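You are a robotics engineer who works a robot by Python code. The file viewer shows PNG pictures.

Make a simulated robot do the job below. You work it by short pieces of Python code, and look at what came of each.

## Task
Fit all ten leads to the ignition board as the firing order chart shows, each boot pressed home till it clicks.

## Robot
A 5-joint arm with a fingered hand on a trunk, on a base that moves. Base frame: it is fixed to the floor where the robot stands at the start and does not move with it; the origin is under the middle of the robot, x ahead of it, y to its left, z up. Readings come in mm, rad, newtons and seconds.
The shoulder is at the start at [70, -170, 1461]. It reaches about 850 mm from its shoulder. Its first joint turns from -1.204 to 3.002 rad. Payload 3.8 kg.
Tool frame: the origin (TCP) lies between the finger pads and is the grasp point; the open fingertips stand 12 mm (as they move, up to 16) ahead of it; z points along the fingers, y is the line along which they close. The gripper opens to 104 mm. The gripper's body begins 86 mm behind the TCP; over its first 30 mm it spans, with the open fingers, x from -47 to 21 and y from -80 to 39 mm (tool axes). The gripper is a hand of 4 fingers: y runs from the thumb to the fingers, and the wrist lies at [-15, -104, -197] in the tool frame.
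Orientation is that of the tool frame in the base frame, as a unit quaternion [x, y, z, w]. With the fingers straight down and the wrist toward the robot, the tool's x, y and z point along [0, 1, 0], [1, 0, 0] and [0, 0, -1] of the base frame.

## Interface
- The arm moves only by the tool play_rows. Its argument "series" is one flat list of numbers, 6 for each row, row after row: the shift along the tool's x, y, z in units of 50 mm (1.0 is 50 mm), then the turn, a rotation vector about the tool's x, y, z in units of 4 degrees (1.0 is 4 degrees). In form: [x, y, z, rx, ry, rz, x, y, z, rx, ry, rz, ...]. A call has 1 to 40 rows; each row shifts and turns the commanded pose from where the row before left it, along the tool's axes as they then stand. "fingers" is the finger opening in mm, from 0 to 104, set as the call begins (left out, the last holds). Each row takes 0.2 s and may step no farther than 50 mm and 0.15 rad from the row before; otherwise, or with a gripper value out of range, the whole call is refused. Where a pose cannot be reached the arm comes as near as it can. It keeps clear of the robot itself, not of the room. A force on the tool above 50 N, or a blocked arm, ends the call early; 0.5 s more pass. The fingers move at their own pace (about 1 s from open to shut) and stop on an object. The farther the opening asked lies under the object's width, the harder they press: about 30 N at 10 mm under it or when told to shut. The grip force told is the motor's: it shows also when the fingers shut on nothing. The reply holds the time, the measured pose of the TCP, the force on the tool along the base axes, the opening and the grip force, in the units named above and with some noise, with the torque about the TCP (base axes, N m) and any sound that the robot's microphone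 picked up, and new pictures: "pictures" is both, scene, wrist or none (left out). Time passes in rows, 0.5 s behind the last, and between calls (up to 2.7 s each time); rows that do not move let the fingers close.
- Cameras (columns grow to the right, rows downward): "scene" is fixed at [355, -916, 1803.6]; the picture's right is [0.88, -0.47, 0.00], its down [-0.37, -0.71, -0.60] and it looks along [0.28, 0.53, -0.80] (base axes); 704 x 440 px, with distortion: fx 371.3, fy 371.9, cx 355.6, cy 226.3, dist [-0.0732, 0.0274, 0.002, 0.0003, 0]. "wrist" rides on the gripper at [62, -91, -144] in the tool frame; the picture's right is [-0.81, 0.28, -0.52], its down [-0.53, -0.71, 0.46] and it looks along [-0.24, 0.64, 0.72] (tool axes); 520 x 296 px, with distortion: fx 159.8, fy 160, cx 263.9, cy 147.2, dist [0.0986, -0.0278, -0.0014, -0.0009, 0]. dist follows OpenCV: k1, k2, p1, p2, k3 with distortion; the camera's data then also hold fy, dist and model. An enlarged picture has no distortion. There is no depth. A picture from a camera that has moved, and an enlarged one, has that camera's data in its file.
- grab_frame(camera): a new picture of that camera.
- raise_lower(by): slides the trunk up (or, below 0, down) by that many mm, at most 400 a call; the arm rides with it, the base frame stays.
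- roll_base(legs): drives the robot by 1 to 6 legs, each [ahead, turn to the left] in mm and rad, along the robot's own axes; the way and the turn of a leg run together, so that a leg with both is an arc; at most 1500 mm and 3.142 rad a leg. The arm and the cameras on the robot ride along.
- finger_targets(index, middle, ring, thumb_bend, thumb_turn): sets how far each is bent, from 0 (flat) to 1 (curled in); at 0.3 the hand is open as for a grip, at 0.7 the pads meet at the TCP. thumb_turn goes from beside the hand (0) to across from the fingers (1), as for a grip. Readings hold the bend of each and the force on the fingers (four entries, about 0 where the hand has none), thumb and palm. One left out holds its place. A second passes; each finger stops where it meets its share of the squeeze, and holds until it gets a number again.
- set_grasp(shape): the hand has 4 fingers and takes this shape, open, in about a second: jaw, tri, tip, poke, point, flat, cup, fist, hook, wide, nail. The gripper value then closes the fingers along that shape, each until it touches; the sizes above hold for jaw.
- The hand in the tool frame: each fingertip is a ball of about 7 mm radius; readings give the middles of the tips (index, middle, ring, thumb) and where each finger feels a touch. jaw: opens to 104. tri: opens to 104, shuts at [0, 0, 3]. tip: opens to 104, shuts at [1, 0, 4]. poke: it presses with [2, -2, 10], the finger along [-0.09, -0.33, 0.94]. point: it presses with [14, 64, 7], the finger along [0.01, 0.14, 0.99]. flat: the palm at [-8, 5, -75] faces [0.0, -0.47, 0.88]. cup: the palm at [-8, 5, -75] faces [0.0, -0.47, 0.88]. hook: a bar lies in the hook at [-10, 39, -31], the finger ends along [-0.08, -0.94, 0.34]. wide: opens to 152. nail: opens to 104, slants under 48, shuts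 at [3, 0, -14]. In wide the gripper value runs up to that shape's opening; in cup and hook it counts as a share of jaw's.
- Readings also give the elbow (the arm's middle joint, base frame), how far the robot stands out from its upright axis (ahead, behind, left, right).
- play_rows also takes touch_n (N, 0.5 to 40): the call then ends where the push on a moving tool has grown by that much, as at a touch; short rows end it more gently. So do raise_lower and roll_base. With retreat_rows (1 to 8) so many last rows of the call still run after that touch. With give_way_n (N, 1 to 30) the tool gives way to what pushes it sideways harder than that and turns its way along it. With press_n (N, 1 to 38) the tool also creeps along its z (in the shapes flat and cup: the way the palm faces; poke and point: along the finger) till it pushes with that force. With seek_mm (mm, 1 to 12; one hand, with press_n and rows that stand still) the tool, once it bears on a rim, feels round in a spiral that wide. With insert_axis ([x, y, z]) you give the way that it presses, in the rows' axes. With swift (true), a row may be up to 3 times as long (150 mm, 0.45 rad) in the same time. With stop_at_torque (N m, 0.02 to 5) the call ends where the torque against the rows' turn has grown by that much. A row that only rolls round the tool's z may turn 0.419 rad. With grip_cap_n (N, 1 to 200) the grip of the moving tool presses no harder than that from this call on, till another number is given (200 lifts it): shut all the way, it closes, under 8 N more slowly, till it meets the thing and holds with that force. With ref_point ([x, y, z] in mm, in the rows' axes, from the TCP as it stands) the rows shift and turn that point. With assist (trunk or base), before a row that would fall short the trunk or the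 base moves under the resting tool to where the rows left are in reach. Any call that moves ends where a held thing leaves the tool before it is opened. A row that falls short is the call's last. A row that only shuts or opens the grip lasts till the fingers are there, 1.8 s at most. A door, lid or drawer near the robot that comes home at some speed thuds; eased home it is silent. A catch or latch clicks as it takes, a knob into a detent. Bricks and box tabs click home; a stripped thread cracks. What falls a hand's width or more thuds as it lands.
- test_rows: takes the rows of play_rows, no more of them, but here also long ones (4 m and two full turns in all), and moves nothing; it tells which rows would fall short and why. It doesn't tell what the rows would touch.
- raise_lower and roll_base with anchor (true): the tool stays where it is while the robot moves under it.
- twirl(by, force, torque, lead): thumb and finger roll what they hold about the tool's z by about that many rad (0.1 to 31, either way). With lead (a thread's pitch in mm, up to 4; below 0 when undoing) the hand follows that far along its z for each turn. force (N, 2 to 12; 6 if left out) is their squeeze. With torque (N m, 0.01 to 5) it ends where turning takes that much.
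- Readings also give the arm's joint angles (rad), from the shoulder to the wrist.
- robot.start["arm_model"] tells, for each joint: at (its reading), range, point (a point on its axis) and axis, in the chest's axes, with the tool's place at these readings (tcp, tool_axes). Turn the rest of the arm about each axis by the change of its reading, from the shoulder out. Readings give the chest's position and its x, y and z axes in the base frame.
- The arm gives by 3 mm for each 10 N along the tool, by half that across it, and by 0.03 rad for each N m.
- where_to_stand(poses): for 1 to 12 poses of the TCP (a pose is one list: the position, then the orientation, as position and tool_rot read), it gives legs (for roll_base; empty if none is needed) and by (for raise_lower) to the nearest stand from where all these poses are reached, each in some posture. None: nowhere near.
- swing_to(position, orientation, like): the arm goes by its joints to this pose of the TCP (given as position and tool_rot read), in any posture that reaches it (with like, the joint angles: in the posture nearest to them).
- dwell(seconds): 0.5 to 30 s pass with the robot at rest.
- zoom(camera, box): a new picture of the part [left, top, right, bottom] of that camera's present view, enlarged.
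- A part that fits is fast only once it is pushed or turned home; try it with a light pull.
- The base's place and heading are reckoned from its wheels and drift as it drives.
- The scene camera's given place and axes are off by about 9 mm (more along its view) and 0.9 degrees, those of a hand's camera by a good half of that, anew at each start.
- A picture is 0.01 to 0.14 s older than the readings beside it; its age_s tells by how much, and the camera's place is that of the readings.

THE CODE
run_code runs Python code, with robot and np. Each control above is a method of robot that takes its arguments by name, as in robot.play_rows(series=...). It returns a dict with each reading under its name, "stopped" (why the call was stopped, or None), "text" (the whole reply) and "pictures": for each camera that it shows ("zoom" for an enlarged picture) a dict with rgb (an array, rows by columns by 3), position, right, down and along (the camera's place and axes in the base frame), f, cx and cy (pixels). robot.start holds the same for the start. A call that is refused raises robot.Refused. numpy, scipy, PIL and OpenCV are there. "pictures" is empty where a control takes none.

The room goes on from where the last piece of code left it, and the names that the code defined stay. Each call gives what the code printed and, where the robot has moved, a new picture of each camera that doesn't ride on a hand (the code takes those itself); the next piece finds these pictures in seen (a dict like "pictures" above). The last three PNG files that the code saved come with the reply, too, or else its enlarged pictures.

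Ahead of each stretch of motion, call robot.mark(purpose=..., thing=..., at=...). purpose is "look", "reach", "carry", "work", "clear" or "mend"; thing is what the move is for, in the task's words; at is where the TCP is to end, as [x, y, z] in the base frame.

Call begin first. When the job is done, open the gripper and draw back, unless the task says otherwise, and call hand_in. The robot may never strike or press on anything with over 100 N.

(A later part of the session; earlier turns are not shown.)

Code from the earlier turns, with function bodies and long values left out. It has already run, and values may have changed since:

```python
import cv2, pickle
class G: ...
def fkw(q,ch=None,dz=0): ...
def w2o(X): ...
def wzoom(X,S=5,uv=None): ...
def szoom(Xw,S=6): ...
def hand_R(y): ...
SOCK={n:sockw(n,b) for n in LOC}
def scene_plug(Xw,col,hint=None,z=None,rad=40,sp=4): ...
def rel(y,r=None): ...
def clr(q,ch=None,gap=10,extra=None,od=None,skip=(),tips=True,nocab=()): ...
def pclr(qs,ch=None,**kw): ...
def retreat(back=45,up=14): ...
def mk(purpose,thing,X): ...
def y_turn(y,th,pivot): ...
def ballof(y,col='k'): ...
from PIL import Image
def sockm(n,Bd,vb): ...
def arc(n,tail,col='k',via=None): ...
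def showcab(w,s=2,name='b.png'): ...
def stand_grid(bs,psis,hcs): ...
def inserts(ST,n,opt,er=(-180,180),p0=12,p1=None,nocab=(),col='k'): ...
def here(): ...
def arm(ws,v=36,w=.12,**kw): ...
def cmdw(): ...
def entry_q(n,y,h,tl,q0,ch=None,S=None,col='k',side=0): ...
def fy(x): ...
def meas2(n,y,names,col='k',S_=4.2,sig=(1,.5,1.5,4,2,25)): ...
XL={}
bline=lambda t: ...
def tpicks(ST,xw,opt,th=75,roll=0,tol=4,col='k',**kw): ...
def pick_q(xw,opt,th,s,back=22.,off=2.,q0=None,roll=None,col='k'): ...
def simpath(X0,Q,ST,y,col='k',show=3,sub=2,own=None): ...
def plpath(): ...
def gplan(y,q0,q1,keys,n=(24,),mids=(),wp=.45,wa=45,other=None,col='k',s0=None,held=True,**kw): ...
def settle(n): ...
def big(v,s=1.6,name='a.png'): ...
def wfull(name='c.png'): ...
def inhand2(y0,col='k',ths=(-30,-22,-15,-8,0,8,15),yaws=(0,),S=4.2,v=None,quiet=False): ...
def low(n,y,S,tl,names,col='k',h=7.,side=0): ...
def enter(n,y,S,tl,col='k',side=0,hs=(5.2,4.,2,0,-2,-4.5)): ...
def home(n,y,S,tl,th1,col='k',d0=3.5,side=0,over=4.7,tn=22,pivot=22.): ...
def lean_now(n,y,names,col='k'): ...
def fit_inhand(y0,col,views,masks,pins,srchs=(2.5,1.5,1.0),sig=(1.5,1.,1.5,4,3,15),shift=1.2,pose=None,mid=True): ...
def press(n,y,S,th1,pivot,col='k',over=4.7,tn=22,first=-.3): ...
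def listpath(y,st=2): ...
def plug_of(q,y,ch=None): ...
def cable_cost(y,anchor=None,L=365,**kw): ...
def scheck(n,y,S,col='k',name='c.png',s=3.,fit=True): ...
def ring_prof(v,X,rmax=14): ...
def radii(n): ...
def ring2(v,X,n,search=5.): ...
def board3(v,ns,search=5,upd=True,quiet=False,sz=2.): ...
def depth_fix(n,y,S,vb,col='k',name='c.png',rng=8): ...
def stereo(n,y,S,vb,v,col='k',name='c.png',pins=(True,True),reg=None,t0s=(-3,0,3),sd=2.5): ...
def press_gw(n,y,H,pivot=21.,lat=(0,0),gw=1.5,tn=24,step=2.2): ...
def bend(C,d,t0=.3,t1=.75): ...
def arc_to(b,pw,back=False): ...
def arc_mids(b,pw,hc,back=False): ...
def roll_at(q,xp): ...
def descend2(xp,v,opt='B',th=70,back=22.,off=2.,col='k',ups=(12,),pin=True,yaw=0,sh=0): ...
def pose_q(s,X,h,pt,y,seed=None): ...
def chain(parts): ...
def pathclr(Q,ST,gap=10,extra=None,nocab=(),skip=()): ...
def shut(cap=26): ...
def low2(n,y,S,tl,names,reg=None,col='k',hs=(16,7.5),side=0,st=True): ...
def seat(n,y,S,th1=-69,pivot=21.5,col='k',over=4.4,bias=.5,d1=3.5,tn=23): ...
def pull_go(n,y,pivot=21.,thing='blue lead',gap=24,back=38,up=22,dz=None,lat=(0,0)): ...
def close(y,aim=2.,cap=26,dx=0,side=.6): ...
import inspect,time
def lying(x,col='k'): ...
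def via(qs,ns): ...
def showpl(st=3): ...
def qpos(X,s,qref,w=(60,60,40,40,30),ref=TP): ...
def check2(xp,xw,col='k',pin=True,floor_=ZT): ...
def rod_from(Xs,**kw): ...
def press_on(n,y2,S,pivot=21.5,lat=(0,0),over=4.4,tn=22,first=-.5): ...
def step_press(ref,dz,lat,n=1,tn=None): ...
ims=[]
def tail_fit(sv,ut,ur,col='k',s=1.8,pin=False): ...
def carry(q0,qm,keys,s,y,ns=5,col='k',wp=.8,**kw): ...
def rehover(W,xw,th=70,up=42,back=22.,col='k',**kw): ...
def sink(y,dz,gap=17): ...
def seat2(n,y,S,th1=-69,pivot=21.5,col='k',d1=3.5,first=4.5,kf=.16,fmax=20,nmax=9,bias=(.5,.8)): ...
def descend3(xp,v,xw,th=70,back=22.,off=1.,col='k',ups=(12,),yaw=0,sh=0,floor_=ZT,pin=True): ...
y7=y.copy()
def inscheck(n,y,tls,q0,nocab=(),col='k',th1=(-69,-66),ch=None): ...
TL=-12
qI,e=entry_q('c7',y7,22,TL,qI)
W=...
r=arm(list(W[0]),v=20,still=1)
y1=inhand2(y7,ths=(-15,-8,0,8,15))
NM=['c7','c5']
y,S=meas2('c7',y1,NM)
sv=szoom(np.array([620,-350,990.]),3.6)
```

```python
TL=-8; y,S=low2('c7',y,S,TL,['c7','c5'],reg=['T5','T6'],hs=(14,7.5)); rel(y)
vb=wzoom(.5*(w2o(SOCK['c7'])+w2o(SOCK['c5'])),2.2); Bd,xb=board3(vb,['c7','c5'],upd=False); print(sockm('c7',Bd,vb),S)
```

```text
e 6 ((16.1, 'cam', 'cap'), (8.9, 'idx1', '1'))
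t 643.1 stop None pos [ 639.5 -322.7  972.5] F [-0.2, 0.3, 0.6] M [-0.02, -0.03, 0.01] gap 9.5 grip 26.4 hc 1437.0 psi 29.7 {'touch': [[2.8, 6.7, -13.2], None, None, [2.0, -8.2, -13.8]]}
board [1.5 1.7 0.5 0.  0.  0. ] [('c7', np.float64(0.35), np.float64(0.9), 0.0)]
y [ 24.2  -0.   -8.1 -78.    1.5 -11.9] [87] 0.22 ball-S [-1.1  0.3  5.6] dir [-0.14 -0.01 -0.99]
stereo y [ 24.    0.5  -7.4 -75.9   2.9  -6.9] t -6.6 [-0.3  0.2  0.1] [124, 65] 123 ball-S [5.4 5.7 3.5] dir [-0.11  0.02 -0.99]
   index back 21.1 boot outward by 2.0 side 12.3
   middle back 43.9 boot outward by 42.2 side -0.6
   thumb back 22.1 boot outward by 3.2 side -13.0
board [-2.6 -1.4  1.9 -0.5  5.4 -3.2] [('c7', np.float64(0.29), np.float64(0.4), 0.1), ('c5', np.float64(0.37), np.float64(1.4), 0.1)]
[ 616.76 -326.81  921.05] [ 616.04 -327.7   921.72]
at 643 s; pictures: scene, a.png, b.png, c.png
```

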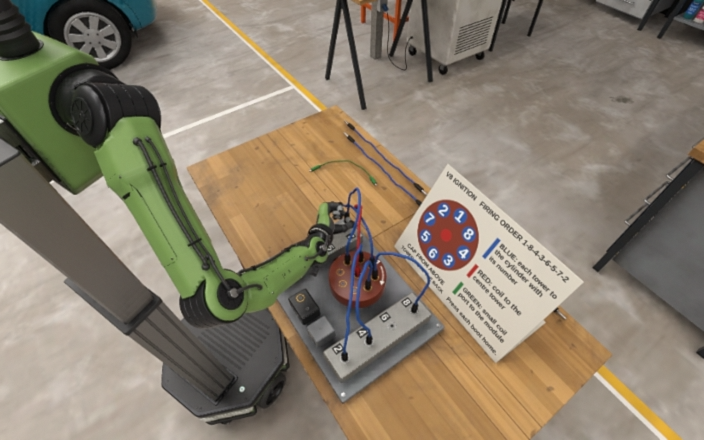

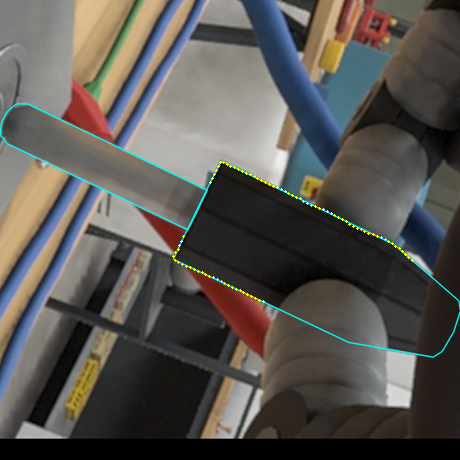

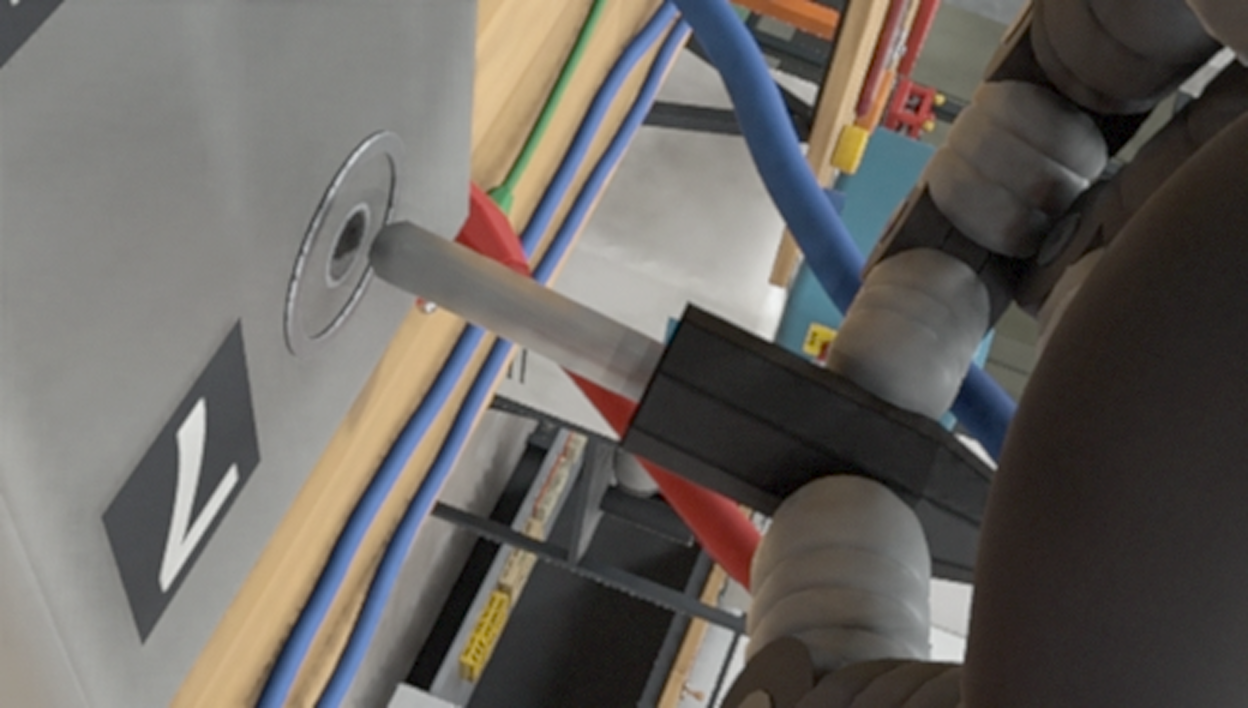

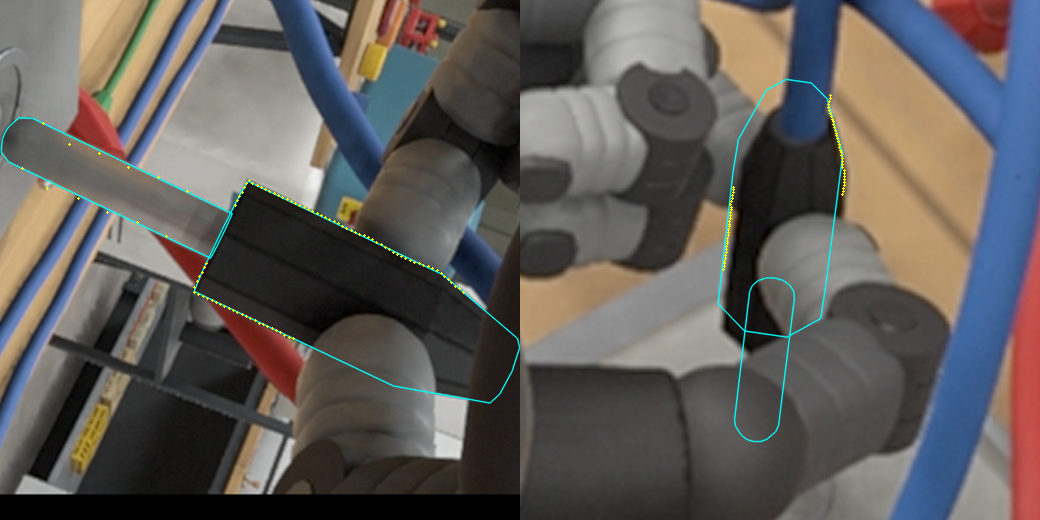

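```python
vz=wzoom(S+[0,0,3],6); im=vz['rgb'].astype(float); c=im[70:226,170:350]; c=np.clip((c-np.percentile(c,1))/(np.percentile(c,90)-np.percentile(c,1))*255,0,255).astype(np.uint8); Image.fromarray(cv2.resize(c,None,fx=6,fy=6,interpolation=cv2.INTER_CUBIC)).save('a.png')
S2=sockm('c7',Bd,vb); yw=y.copy()
for t0s in ((0,),(2.5,),(5,)):
    ya,Sa=stereo('c7',yw,S2,vb,G.v,reg=['T5','T6'],t0s=t0s,name='b.png' if t0s[0]==2.5 else 'c.png'); print(Sa)
```

```text
stereo y [ 23.9   0.6  -7.2 -75.5   3.2 -15.8] t -1.2 [-0.1  0.1  0.1] [125, 62] 124 ball-S [5.9 5.8 3.8] dir [-0.1   0.02 -0.99]
[ 615.87 -327.55  921.41]
stereo y [ 23.8   0.7  -7.  -75.    3.6 -12. ] t -1.2 [-0.1  0.2  0.1] [123, 63] 129 ball-S [6.3 6.2 3.8] dir [-0.09  0.03 -1.  ]
[ 615.85 -327.57  921.42]
stereo y [ 24.1   0.3  -7.7 -76.6   2.4  -8.9] t 6.5 [ 0.2 -0.1 -0. ] [123, 10] 90 ball-S [-0.8  0.3  6.1] dir [-0.12  0.01 -0.99]
[ 621.54 -322.8   919.11]
at 643 s; pictures: a.png, b.png, c.png
```

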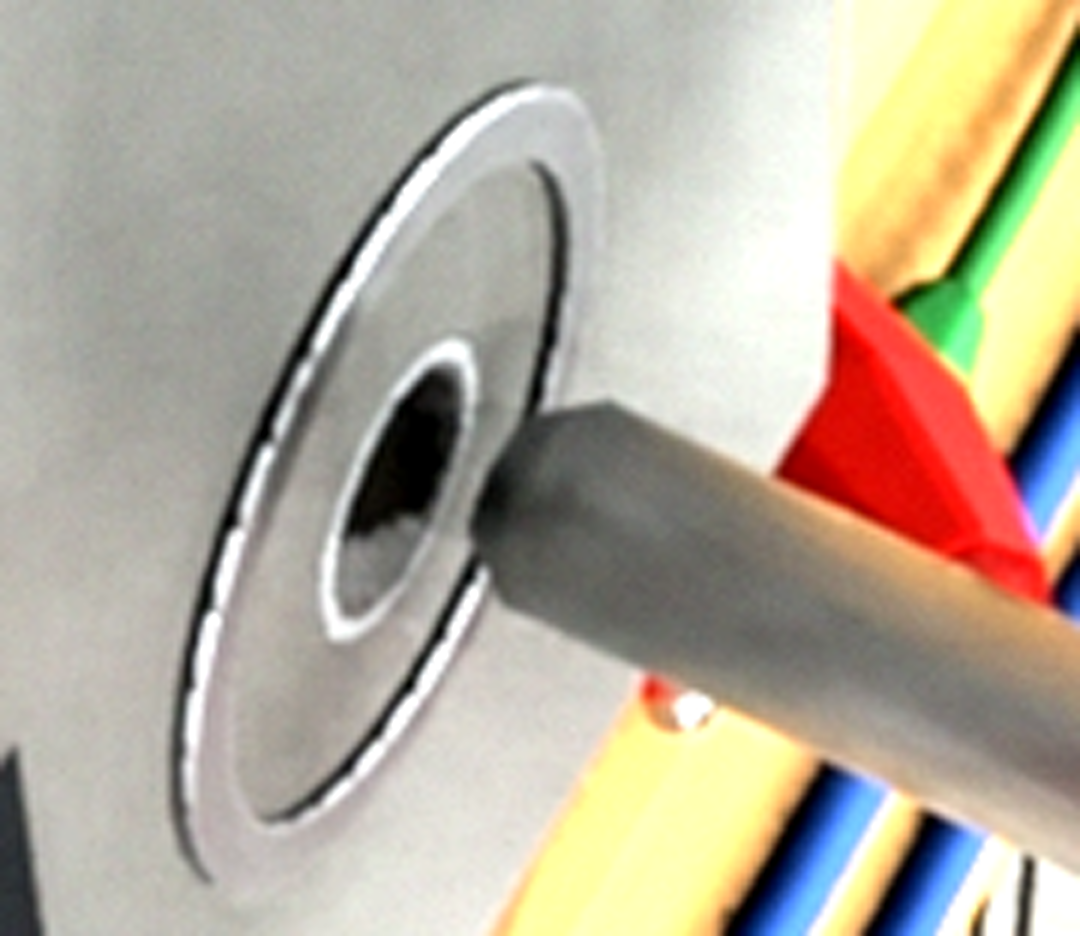

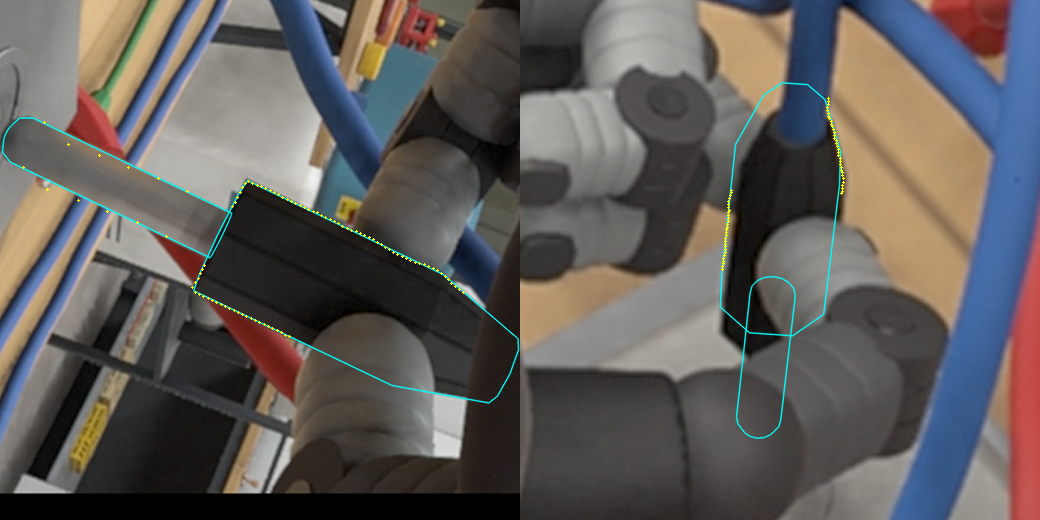

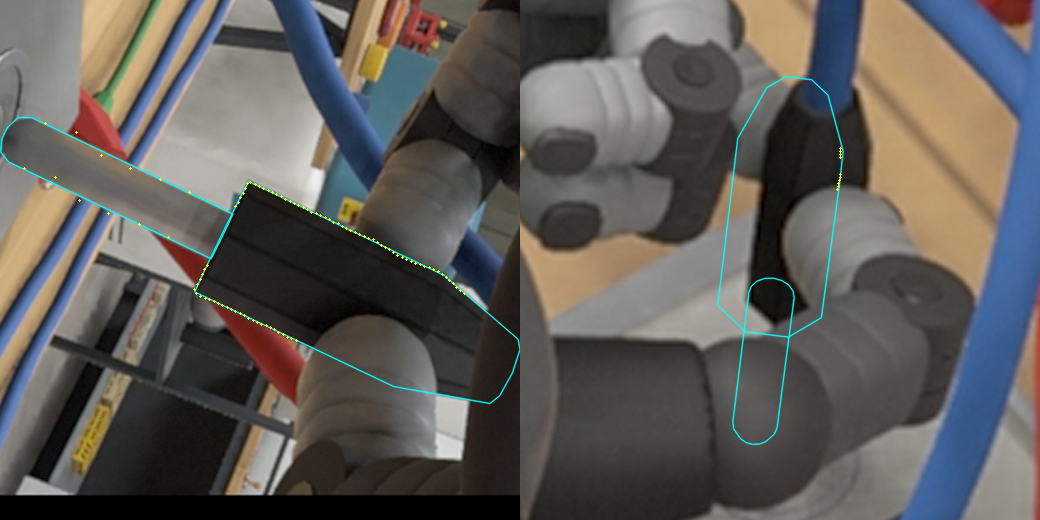

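```python
y=np.array([24.2,0,-8.1,-77.8,1.5,-11.9]); S=S2.copy(); pm,Rm=cmdw(); print((pm+Rm@ballof(y)[0]-S).round(1))
mk('work','blue lead 7 in cylinder 7',S+[0,0,22])
r=enter('c7',y,S,TL,hs=(5.2,4.4,3,1,-1.5,-4.5))
```

```text
[3.1 3.5 4.3]
t 644.8 stop None pos [ 635.3 -324.3  962.6] F [0.0, -0.2, 1.0] M [-0.08, -0.08, 0.0] gap 9.4 grip 25.7 hc 1437.0 psi 29.7 {'touch': [[3.0, 6.6, -11.6], None, None, [2.7, -7.6, -12.9]]}
ball-S [-0.  -0.  -4.4]
at 645 s; pictures: scene, b.png
```

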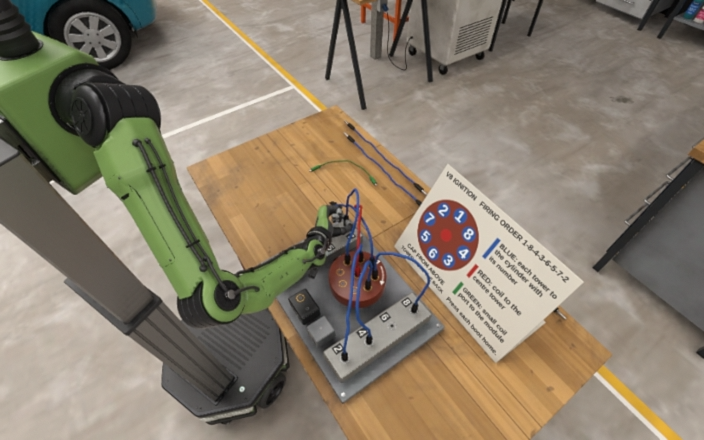

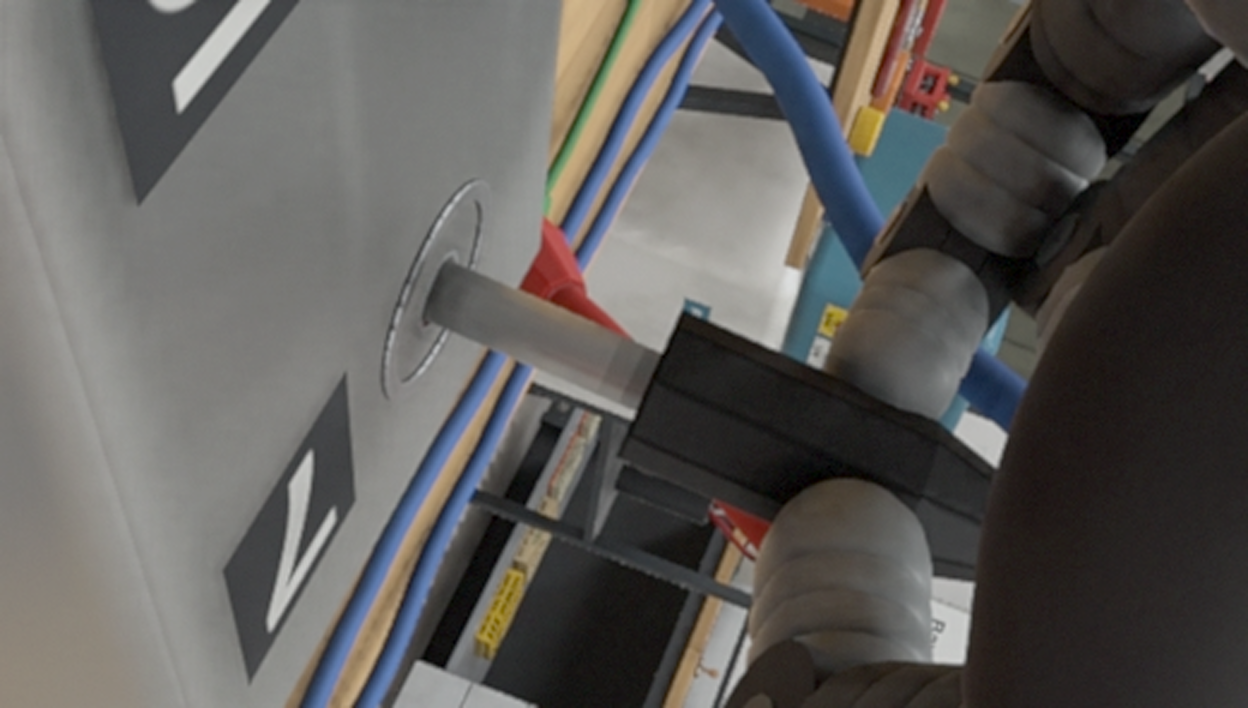

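```python
_src=inspect.getsource(seat2).replace("T=T+d; G.lat+=d","d=d-(ff if i==0 else 0)*hv(e+90)[:2]; T=T+d; G.lat+=d").replace("bias=(.5,.8))","bias=(.5,.8),ff=1.8)")
exec(_src); SRC={'seat2':_src}
y2,r=seat2('c7',y,S,th1=-68,pivot=21.6)
```

```text
left 13.9 [2.22 1.68 3.24] [0.07, -0.06, -0.03] None 
left 7.9 [1.09 1.48 8.26] [0.03, 0.06, -0.04] None 
left 3.0 [ 0.39 -1.   13.92] [0.04, 0.13, 0.03] None 
left 0.5 [-0.22  1.53 10.9 ] [0.0, 0.11, -0.03] None 
left -3.3 [1.28 1.66 9.9 ] [0.01, 0.09, -0.03] snap 
lat [ 2.1 -3.4] [24.0, 0.0, 0.0, 0.0, 23.2, 0.1]
at 651 s; pictures: scene, b.png
```

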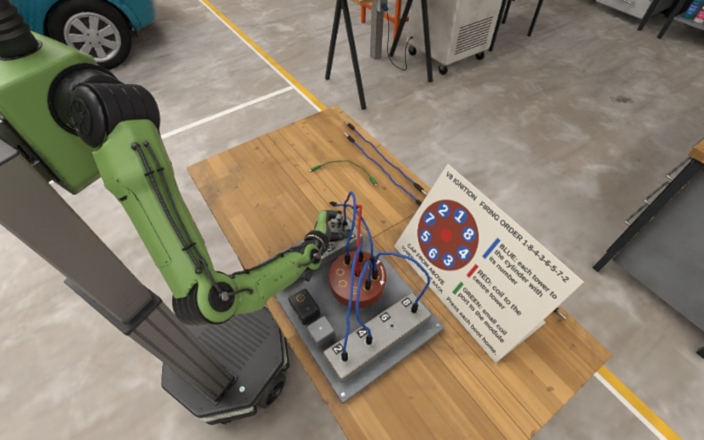

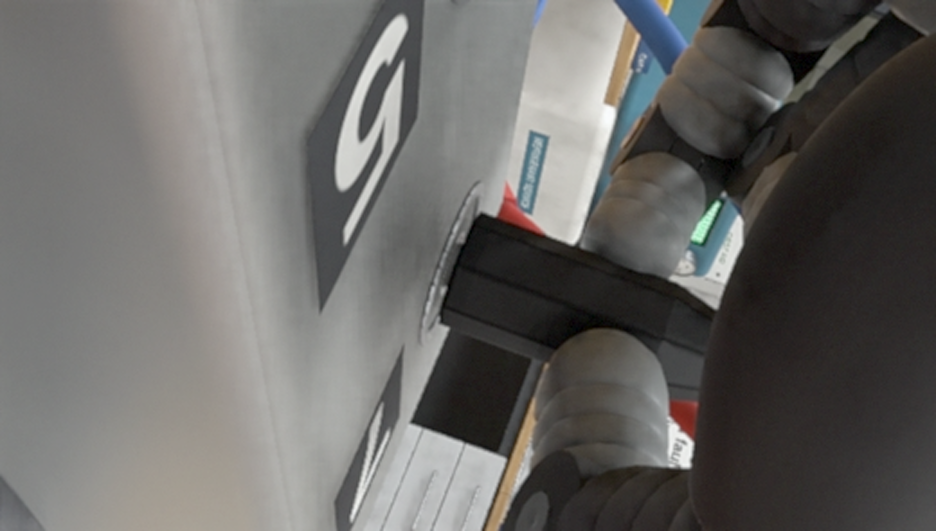

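```python
vz=wzoom(S+[0,0,2],6); big(vz,2.4,'a.png')
```

```text
at 651 s; pictures: a.png
```

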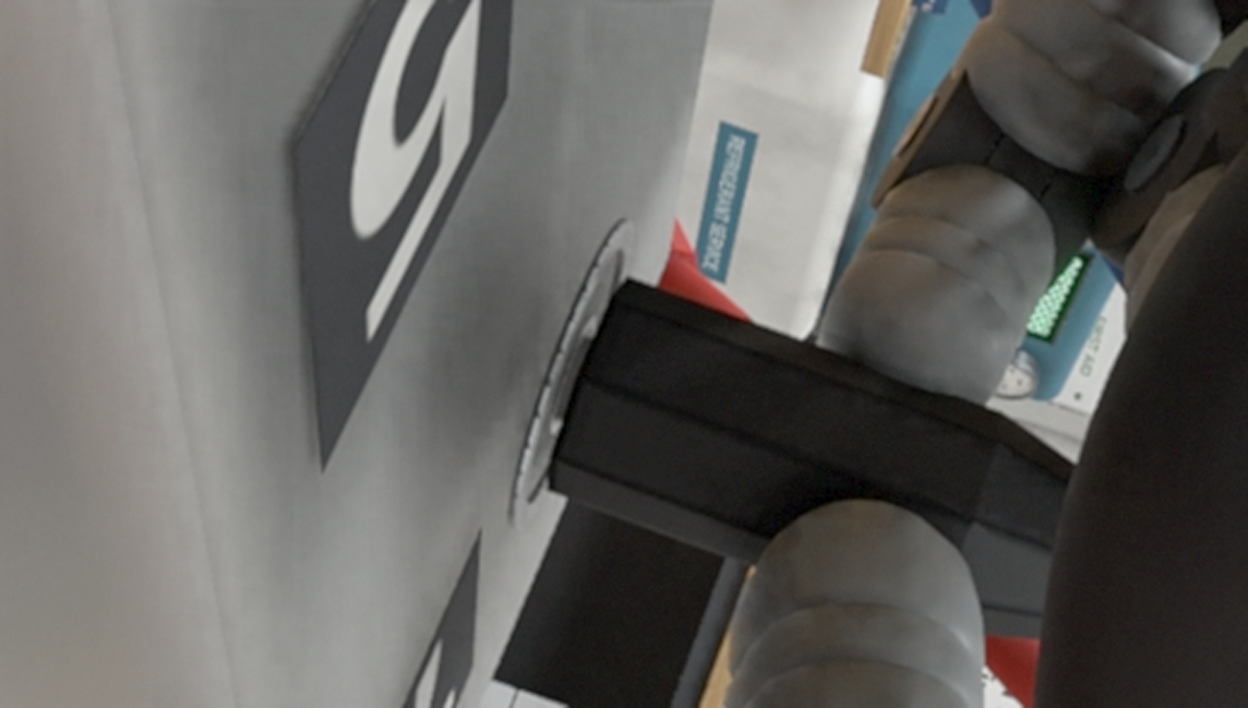

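```python
ref=y2[:3]-21.6*hand_R(y2)[:,0]; r=step_press(ref,2.6,(.3,-.2)); print(r.get('heard'))
vz=wzoom(S+[0,0,2],6); big(vz,2.4,'a.png')
```

```text
t 651.2 stop None pos [ 632.  -327.8  939. ] F [0.3, 0.0, 13.1] M [0.03, 0.14, -0.02] gap 9.1 grip 26.0 hc 1436.9 psi 29.7 {'mean force': [0.55, 0.23, 12.97], 'touch': [[4.0, 7.6, -12.0], None, None, [3.1, -8.1, -13.3]]}
None
at 651 s; pictures: scene, a.png
```

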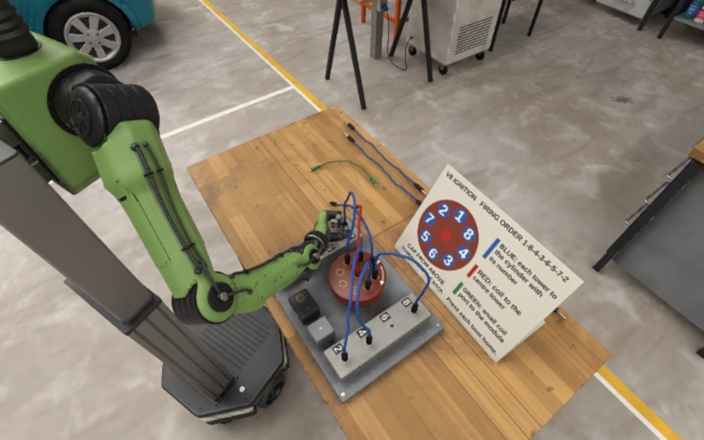

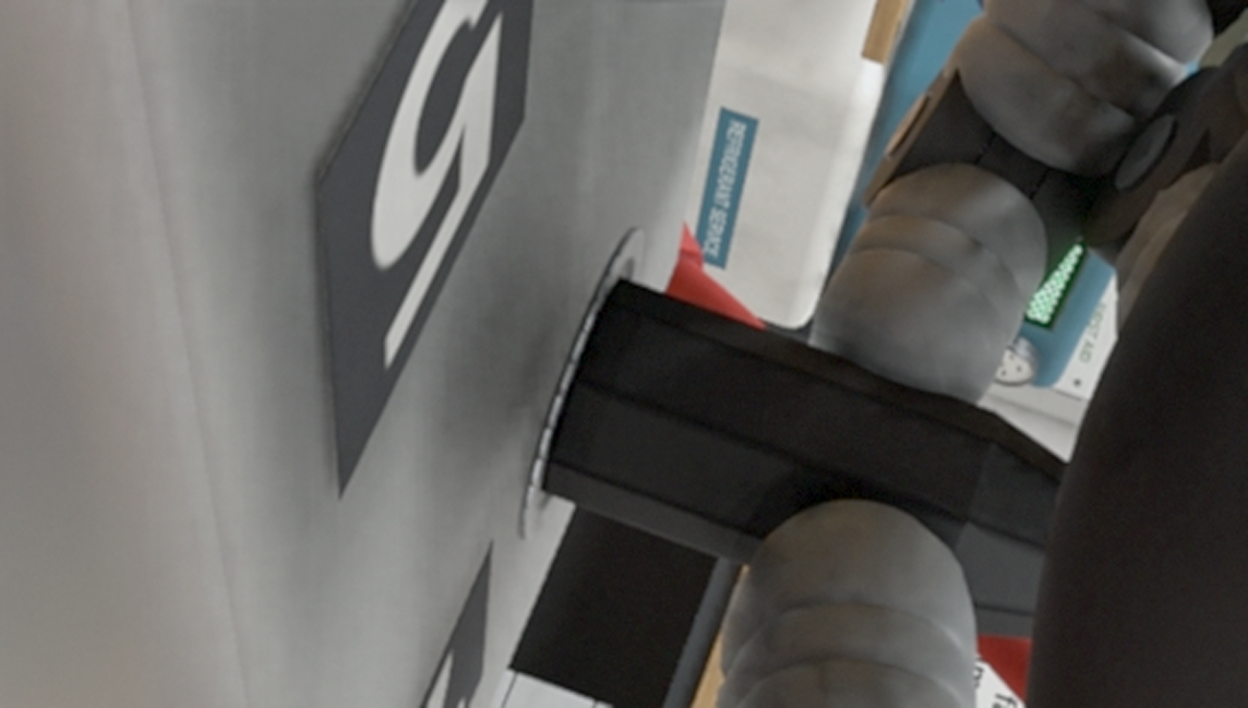

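```python
print(pclr([G.q]+retreat(38,26),gap=22,nocab=('7',)))
ok=pull_go('c7',y2,21.6,'blue lead 7',gap=22,back=38,up=26,lat=(0,2.6)); print(ok,G.done)
G.cab['7']=arc('T7','c7'); sv=szoom(np.array([620,-350,990.]),3.6); showcab(sv,1.8,'c.png')
```

```text
((8.1, 'idx1', 'bankL', 0), (21.3, 'ring3', '1', 0))
t 652.3 stop None pos [ 632.1 -327.4  940.2] F [-1.4, 4.7, -3.9] M [0.0, -0.12, -0.02] gap 9.0 grip 26.0 hc 1437.1 psi 29.8 {'mean force': [-0.45, 4.18, -3.56], 'touch': [[5.0, 6.8, -10.2], None, None, [4.4, -8.5, -14.4]]}
((9.2, 'idx0', 'boot c7', 0), (34.6, 'idx1', '1', 0))
t 655.5 stop None pos [ 594.4 -328.2  977.5] F [0.1, 0.2, -1.4] M [0.02, 0.01, -0.03] gap 23.2 grip 0.1 hc 1436.7 psi 29.7 
True ['T1', 'c8', 'T8', 'T4', 'c4', 'T2', 'c2', 'C', 'T7', 'c7']
at 655 s; pictures: scene, c.png
```

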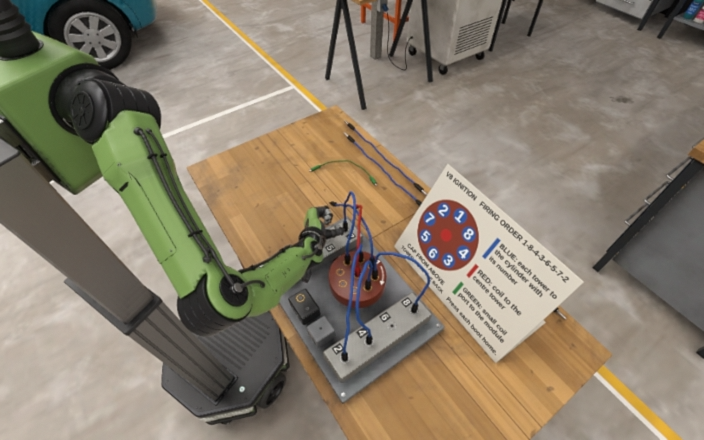

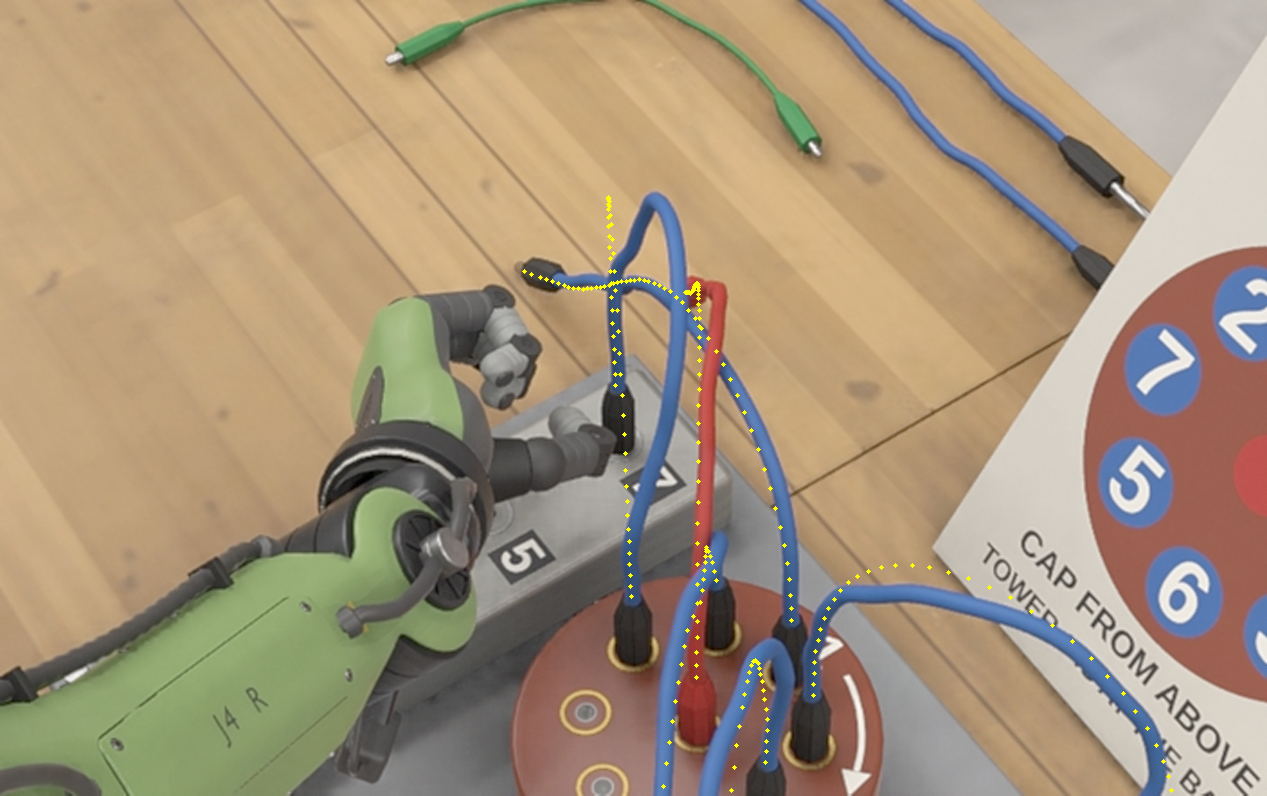

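```python
vz=wzoom(w2o(SOCK['c7'])+[0,0,8],6); big(vz,2.,'a.png')
t=np.linspace(0,1,len(G.cab['7'])); G.cab['7']=G.cab['7']+np.interp(t,[0,.08,.35,.6,.85,1],[0,0,1,.8,0,0])[:,None]*np.array([20,-10,0.])
b=here()[:2]
for k_ in ('B6','B7'):
  for s,a in tpicks(stand_grid([b,bline(160)],range(30,100,3),(1150,1200,1250,1300,1350,1400,1438)),XL[k_],'B',73,0,2): print(k_,s.round(),a['q'].round(2),a['roll'],a['hard'],a['soft'])
```

```text
B6 [  94. -176.   96. 1300.] [-1.03  1.36  0.96 -0.05  2.82] 1 (0.6, 'th1', 'table') (205.4, 'elbow', '7')
B6 [  84. -131.   93. 1300.] [-1.02  1.35  0.91  0.06  2.78] -2 (-0.2, 'idx1', 'table') (215.5, 'wrist', '1')
at 655 s; pictures: a.png
```

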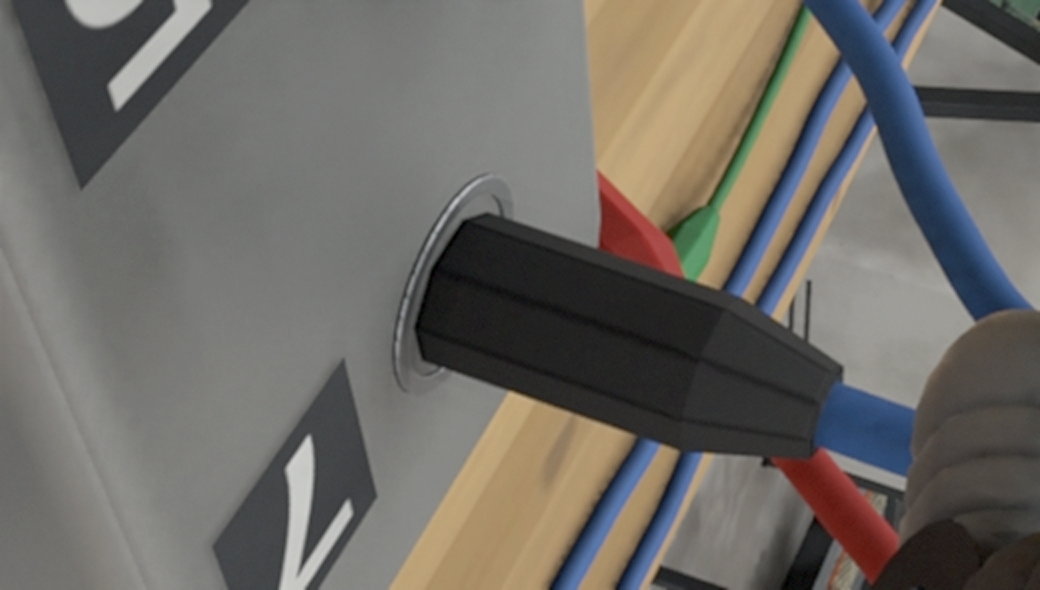

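```python
for k_,h in (('B6r',-84),('B7r',-84)):
    try: x=scene_plug(XL[k_][:2],'k',hint=h,rad=20); ims.append(G.sim)
    except Exception as e: print(e)
ST=stand_grid([b,bline(160),bline(0)],range(0,112,4),(1100,1150,1200,1250,1300,1350,1400,1438))
for k_ in ('B6','B7'):
  for th in (70,80):
    L_=tpicks(ST,XL[k_],'B',th,0,6); L_.sort(key=lambda t:(t[0][2]))
    print(k_,th,len(L_))
    for s,a in L_[:14]: print('  ',s.round(),a['q'].round(2),a['roll'],a['hard'],a['soft'])
```

```text
scene plug [ 909.29 -321.35  867.28  -88.23   -5.68  -13.39] 0.63 (72, 0.3)
scene plug [ 947.38 -252.98  867.28  -85.89   -6.04   -0.02] 1.13 (107, 0.4)
B6 70 16
   [ 104. -290.   40. 1100.] [ 1.24  0.07  0.48 -0.95  0.63] 2 (-0.1, 'th1', 'table') (77.0, 'elbow', '1')
   [ 104. -290.   44. 1100.] [ 1.08  0.15  0.78 -1.03  0.65] 6 (-2.8, 'th1', 'table') (60.9, 'elbow', '1')
   [ 104. -290.   44. 1150.] [ 1.05  0.14  0.66 -0.89  0.65] 5 (-2.5, 'th1', 'table') (78.1, 'elbow', '1')
   [ 104. -290.   44. 1200.] [ 1.1   0.14  0.39 -0.68  0.65] 4 (-1.9, 'th1', 'table') (98.5, 'elbow', '7')
   [  84. -131.   88. 1300.] [-0.84  1.31  1.   -0.08  2.59] 4 (-1.6, 'th1', 'table') (177.3, 'elbow', '7')
   [  94. -176.   92. 1300.] [-0.86  1.32  1.02 -0.14  2.65] 5 (-2.1, 'th1', 'table') (167.9, 'elbow', '7')
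   [  84. -131.   92. 1300.] [-0.95  1.32  0.89  0.09  2.74] -2 (-0.5, 'idx1', 'table') (204.7, 'elbow', '7')
   [  94. -176.   96. 1300.] [-0.98  1.33  0.9   0.04  2.81] -1 (-0.2, 'idx1', 'table') (196.1, 'elbow', '7')
   [  84. -131.   96. 1300.] [-0.99  1.28  0.77  0.24  2.8 ] -6 (-2.8, 'idx1', 'table') (219.1, 'wrist', '1')
   [  84. -131.   96. 1350.] [-0.66  1.08  0.67  0.09  2.41] 4 (-1.7, 'th1', 'table') (192.8, 'wrist', '1')
   [  94. -176.  100. 1300.] [-1.02  1.28  0.78  0.2   2.87] -5 (-2.6, 'idx1', 'table') (210.8, 'elbow', '7')
   [  94. -176.  100. 1350.] [-0.68  1.08  0.69  0.03  2.46] 4 (-2.0, 'th1', 'table') (191.7, 'wrist', '1')
   [  84. -131.  100. 1350.] [-0.7   1.06  0.55  0.2   2.47] 2 (-0.4, 'th1', 'table') (198.2, 'wrist', '1')
   [  94. -176.  104. 1350.] [-0.72  1.06  0.57  0.14  2.53] 2 (-0.7, 'th1', 'table') (197.2, 'wrist', '1')
B6 80 24
   [  84. -131.   28. 1100.] [ 1.16  0.03  0.7  -1.2   0.39] -1 (0.2, 'idx1', 'table') (114.4, 'elbow', '1')
   [  84. -131.   28. 1150.] [ 1.12  0.03  0.61 -1.07  0.39] -1 (0.2, 'idx1', 'table') (137.5, 'elbow', '1')
   [  84. -131.   28. 1200.] [ 1.16  0.03  0.36 -0.86  0.39] -1 (0.0, 'idx1', 'table') (169.8, 'elbow', '7')
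   [  84. -131.   32. 1100.] [ 1.01  0.11  0.98 -1.23  0.41] 5 (-1.9, 'th1', 'table') (95.2, 'elbow', '1')
   [  84. -131.   32. 1150.] [ 0.96  0.11  0.9  -1.11  0.42] 5 (-1.8, 'th1', 'table') (115.8, 'elbow', '1')
   [  84. -131.   32. 1200.] [ 0.94  0.11  0.77 -0.97  0.42] 4 (-1.4, 'th1', 'table') (139.8, 'fore3', '1')
   [  84. -131.   32. 1250.] [ 0.98  0.1   0.52 -0.77  0.42] 3 (-0.8, 'th1', 'table') (169.0, 'fore2', '1')
   [  94. -176.   36. 1100.] [ 1.11  0.13  0.82 -1.27  0.47] -1 (0.1, 'idx1', 'table') (88.5, 'elbow', '1')
   [  94. -176.   36. 1150.] [ 1.06  0.12  0.74 -1.15  0.47] -1 (0.1, 'idx1', 'table') (110.2, 'elbow', '1')
   [  94. -176.   36. 1200.] [ 1.05  0.12  0.58 -0.99  0.48] -2 (-0.3, 'idx1', 'table') (137.3, 'elbow', '1')
   [  84. -131.   36. 1300.] [ 0.92  0.17  0.44 -0.58  0.46] 6 (-2.8, 'th1', 'table') (180.6, 'fore2', '1')
   [  94. -176.   40. 1100.] [ 0.96  0.21  1.06 -1.28  0.5 ] 5 (-2.0, 'th1', 'table') (71.8, 'elbow', '1')
   [  94. -176.   40. 1150.] [ 0.91  0.2   0.99 -1.16  0.51] 5 (-1.7, 'th1', 'table') (91.5, 'elbow', '1')
   [  94. -176.   40. 1200.] [ 0.89  0.2   0.87 -1.03  0.52] 4 (-1.1, 'th1', 'table') (116.1, 'elbow', '1')
B7 70 6
   [  84. -131.   96. 1250.] [-0.94  1.39  0.79  0.05  2.79] 6 (-2.8, 'th1', 'table') (234.9, 'elbow', '7')
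   [  84. -131.  100. 1250.] [-0.98  1.34  0.66  0.19  2.85] 3 (-0.6, 'th1', 'table') (243.2, 'fore2', '1')
   [  94. -176.  104. 1250.] [-1.    1.34  0.67  0.12  2.89] 5 (-2.0, 'th1', 'table') (236.6, 'fore2', '1')
   [  84. -131.  104. 1250.] [-0.98  1.28  0.54  0.3   2.85] 1 (0.2, 'th1', 'table') (244.0, 'fore2', '1')
   [  94. -176.  108. 1250.] [-1.    1.27  0.55  0.23  2.9 ] 3 (-1.1, 'th1', 'table') (237.2, 'fore2', '1')
   [  84. -131.  108. 1250.] [-0.95  1.2   0.4   0.38  2.82] 1 (0.1, 'th1', 'table') (241.6, 'fore2', '1')
B7 80 0
at 655 s; pictures: 1477_zoom.png, 1478_zoom.png
```

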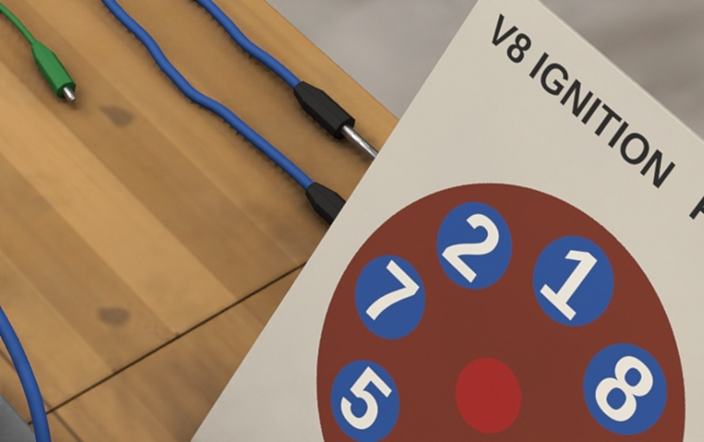

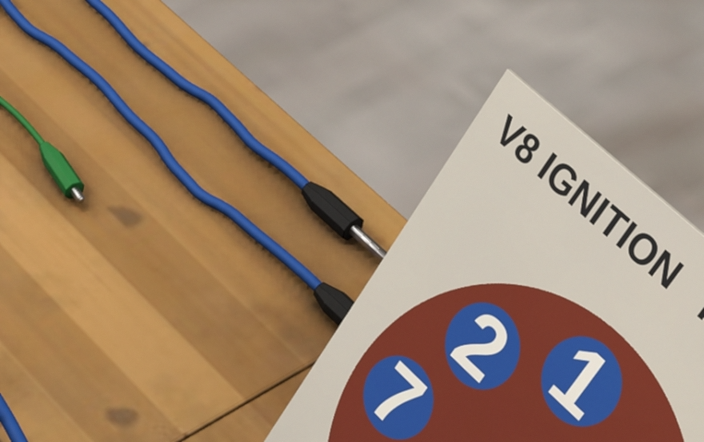

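```python
ST=stand_grid([b],range(5,41,3),(1437,))
for n in ('T5','c5'):
  for p1 in ((22,) if n=='T5' else (22,28,34)):
    for s,l in zip(ST,inserts(ST,n,'B',(-70,60),p0=p1-2,p1=p1)):
        for a in l: print(n,p1,s[2:].round(),a['e'],a['q'].round(2),a['hard'],a['soft'])
for th in (76,78,80):
  for s,a in tpicks(stand_grid([b],range(30,44,1),(1200,1225,1250,1275)),XL['B6'],'B',th,0,1): print(th,s.round(),a['q'].round(2),a['roll'],a['hard'],a['soft'])
```

```text
T5 22 [   5. 1437.] -30 [-0.46  0.46  1.78 -0.04 -0.9 ] (4.9, 'idx1', 'boot T7') (11.6, 'idx1', '7')
T5 22 [   8. 1437.] -23 [-0.52  0.57  1.76  0.06 -0.82] (8.1, 'idx1', 'boot T7') (16.2, 'idx1', '7')
T5 22 [  11. 1437.] -16 [-0.58  0.68  1.71  0.19 -0.75] (9.2, 'idx1', 'cap') (20.7, 'idx0', '7')
T5 22 [  14. 1437.] -8 [-0.63  0.78  1.64  0.35 -0.7 ] (9.2, 'idx1', 'cap') (24.1, 'idx0', '7')
T5 22 [  17. 1437.] 0 [-0.68  0.85  1.57  0.51 -0.67] (9.3, 'idx1', 'cap') (22.6, 'th1', 'r')
T5 22 [  20. 1437.] 8 [-0.72  0.91  1.48  0.66 -0.66] (9.3, 'idx1', 'cap') (19.0, 'th1', 'r')
T5 22 [  23. 1437.] 14 [-0.75  0.94  1.4   0.8  -0.66] (9.3, 'idx1', 'cap') (6.2, 'flange', '2')
T5 22 [  26. 1437.] 19 [-0.78  0.96  1.32  0.92 -0.67] (9.3, 'idx1', 'cap') (-6.3, 'flange', '2')
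T5 22 [  29. 1437.] 24 [-0.8   0.97  1.24  1.03 -0.69] (9.3, 'idx1', 'cap') (-17.0, 'flange', '2')
T5 22 [  32. 1437.] 28 [-0.83  0.98  1.17  1.13 -0.7 ] (6.7, 'th1', 'boot C') (-26.0, 'flange', '2')
T5 22 [  35. 1437.] 32 [-0.85  0.97  1.09  1.22 -0.72] (4.4, 'th1', 'boot C') (-33.1, 'flange', '2')
T5 22 [  38. 1437.] 35 [-0.86  0.96  1.02  1.3  -0.74] (2.6, 'th1', 'boot C') (-37.0, 'flange', '2')
c5 22 [   5. 1437.] -34 [-0.35 -0.01  1.73 -0.11 -1.34] (-3.9, 'cam', 'bankL') (47.4, 'idx1', '7')
c5 22 [   8. 1437.] -31 [-0.38  0.07  1.75 -0.1  -1.26] (-3.2, 'cam', 'bankL') (49.2, 'idx1', '7')
c5 22 [  11. 1437.] -27 [-0.42  0.15  1.76 -0.08 -1.19] (-2.8, 'cam', 'bankL') (51.3, 'idx1', '7')
c5 22 [  14. 1437.] -23 [-0.46  0.24  1.77 -0.04 -1.11] (-2.8, 'cam', 'bankL') (53.7, 'idx1', '7')
c5 22 [  17. 1437.] -18 [-0.5   0.32  1.77  0.01 -1.03] (-3.4, 'cam', 'bankL') (56.7, 'idx1', '7')
c5 22 [  20. 1437.] -13 [-0.55  0.42  1.75  0.08 -0.96] (-4.6, 'cam', 'bankL') (59.8, 'idx1', '7')
c5 22 [  23. 1437.] -7 [-0.6   0.51  1.73  0.17 -0.89] (0.1, 'cam', 'bankL') (62.5, 'idx0', '7')
c5 22 [  26. 1437.] 0 [-0.65  0.6   1.68  0.29 -0.84] (4.7, 'cam', 'coil') (62.3, 'th2', '7')
c5 22 [  29. 1437.] 7 [-0.69  0.68  1.63  0.41 -0.8 ] (-5.5, 'cam', 'coil') (56.6, 'th2', '7')
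c5 22 [  32. 1437.] 14 [-0.73  0.75  1.57  0.54 -0.77] (-5.5, 'cam', 'coil') (52.3, 'th2', '7')
c5 22 [  35. 1437.] 20 [-0.77  0.8   1.5   0.66 -0.76] (-5.5, 'cam', 'coil') (31.4, 'wrist', '2')
c5 22 [  38. 1437.] 26 [-0.8   0.83  1.43  0.77 -0.76] (-4.6, 'cam', 'coil') (12.7, 'wrist', '2')
c5 28 [   5. 1437.] -35 [-0.34 -0.    1.79 -0.26 -1.26] (11.3, 'cam', 'bankL') (46.8, 'idx1', '7')
c5 28 [   8. 1437.] -33 [-0.37  0.07  1.81 -0.25 -1.19] (11.6, 'cam', 'bankL') (48.3, 'idx1', '7')
c5 28 [  11. 1437.] -29 [-0.41  0.15  1.82 -0.22 -1.11] (11.9, 'cam', 'bankL') (50.1, 'idx1', '7')
c5 28 [  14. 1437.] -26 [-0.45  0.24  1.83 -0.19 -1.03] (12.0, 'cam', 'bankL') (52.3, 'idx1', '7')
c5 28 [  17. 1437.] -21 [-0.5   0.33  1.83 -0.14 -0.95] (11.9, 'cam', 'bankL') (55.0, 'idx1', '7')
c5 28 [  20. 1437.] -16 [-0.55  0.43  1.82 -0.07 -0.87] (11.5, 'cam', 'bankL') (58.1, 'idx1', '7')
c5 28 [  23. 1437.] -10 [-0.6   0.53  1.8   0.02 -0.8 ] (11.0, 'cam', 'bankL') (61.0, 'idx1', '7')
c5 28 [  26. 1437.] -3 [-0.66  0.63  1.76  0.14 -0.74] (12.3, 'idx1', 'bankL') (63.2, 'th2', '7')
c5 28 [  29. 1437.] 5 [-0.71  0.72  1.7   0.27 -0.69] (11.4, 'cam', 'coil') (56.8, 'th2', '7')
c5 28 [  32. 1437.] 12 [-0.76  0.79  1.64  0.41 -0.67] (10.7, 'cam', 'coil') (47.5, 'wrist', '2')
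c5 28 [  35. 1437.] 19 [-0.8   0.85  1.57  0.55 -0.66] (10.7, 'cam', 'coil') (23.8, 'wrist', '2')
c5 28 [  38. 1437.] 26 [-0.84  0.89  1.5   0.67 -0.66] (11.0, 'cam', 'coil') (3.9, 'wrist', '2')
c5 34 [   5. 1437.] -37 [-0.33  0.    1.83 -0.4  -1.18] (12.6, 'idx1', 'bankL') (45.9, 'idx1', '7')
c5 34 [   8. 1437.] -35 [-0.36  0.08  1.85 -0.39 -1.1 ] (12.6, 'idx1', 'bankL') (47.2, 'idx1', '7')
c5 34 [  11. 1437.] -32 [-0.39  0.16  1.87 -0.37 -1.02] (12.6, 'idx1', 'bankL') (48.7, 'idx1', '7')
c5 34 [  14. 1437.] -29 [-0.43  0.24  1.88 -0.34 -0.94] (12.6, 'idx1', 'bankL') (50.5, 'idx1', '7')
c5 34 [  17. 1437.] -25 [-0.48  0.33  1.88 -0.29 -0.86] (12.6, 'idx1', 'bankL') (52.8, 'idx1', '7')
c5 34 [  20. 1437.] -20 [-0.53  0.43  1.88 -0.23 -0.77] (12.6, 'idx1', 'bankL') (55.4, 'ring3', '7')
c5 34 [  23. 1437.] -14 [-0.59  0.53  1.86 -0.14 -0.7 ] (12.6, 'idx1', 'bankL') (58.6, 'ring3', '7')
c5 34 [  26. 1437.] -7 [-0.66  0.64  1.83 -0.02 -0.63] (12.6, 'idx1', 'bankL') (61.9, 'idx0', '7')
c5 34 [  29. 1437.] 1 [-0.72  0.74  1.78  0.12 -0.58] (12.6, 'idx1', 'bankL') (57.6, 'th2', '7')
c5 34 [  32. 1437.] 10 [-0.78  0.84  1.71  0.28 -0.55] (12.6, 'idx1', 'bankL') (45.2, 'wrist', '2')
c5 34 [  35. 1437.] 18 [-0.83  0.9   1.63  0.44 -0.55] (12.6, 'idx1', 'bankL') (20.4, 'wrist', '2')
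c5 34 [  38. 1437.] 25 [-0.87  0.95  1.56  0.57 -0.56] (12.6, 'idx1', 'bankL') (0.7, 'wrist', '2')
76 [  94. -176.   30. 1200.] [ 1.1   0.01  0.44 -0.83  0.47] 1 (0.5, 'th1', 'table') (143.4, 'elbow', '1')
78 [  94. -176.   33. 1200.] [ 1.08  0.07  0.51 -0.91  0.47] -1 (0.5, 'idx1', 'table') (140.6, 'elbow', '1')
78 [  94. -176.   34. 1200.] [ 1.03  0.08  0.61 -0.94  0.48] 1 (0.9, 'th1', 'table') (133.9, 'elbow', '1')
78 [  94. -176.   34. 1225.] [ 1.06  0.08  0.46 -0.83  0.48] 0 (1.0, 'idx1', 'table') (148.8, 'elbow', '7')
80 [  94. -176.   37. 1200.] [ 1.    0.14  0.67 -1.01  0.49] 0 (0.6, 'idx1', 'table') (130.6, 'elbow', '1')
80 [  94. -176.   37. 1225.] [ 1.02  0.14  0.55 -0.91  0.48] -1 (0.3, 'idx1', 'table') (146.7, 'elbow', '1')
80 [  94. -176.   38. 1200.] [ 0.96  0.16  0.75 -1.02  0.5 ] 1 (0.7, 'th1', 'table') (125.0, 'elbow', '1')
80 [  94. -176.   38. 1225.] [ 0.97  0.15  0.64 -0.93  0.5 ] 1 (1.0, 'th1', 'table') (139.8, 'elbow', '1')
80 [  94. -176.   38. 1250.] [ 1.01  0.15  0.47 -0.82  0.49] 0 (0.7, 'idx1', 'table') (155.0, 'elbow', '7')
80 [  94. -176.   39. 1250.] [ 0.95  0.17  0.58 -0.85  0.51] 1 (0.6, 'th1', 'table') (150.9, 'elbow', '7')
at 655 s; pictures: none, as the robot has not moved
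```

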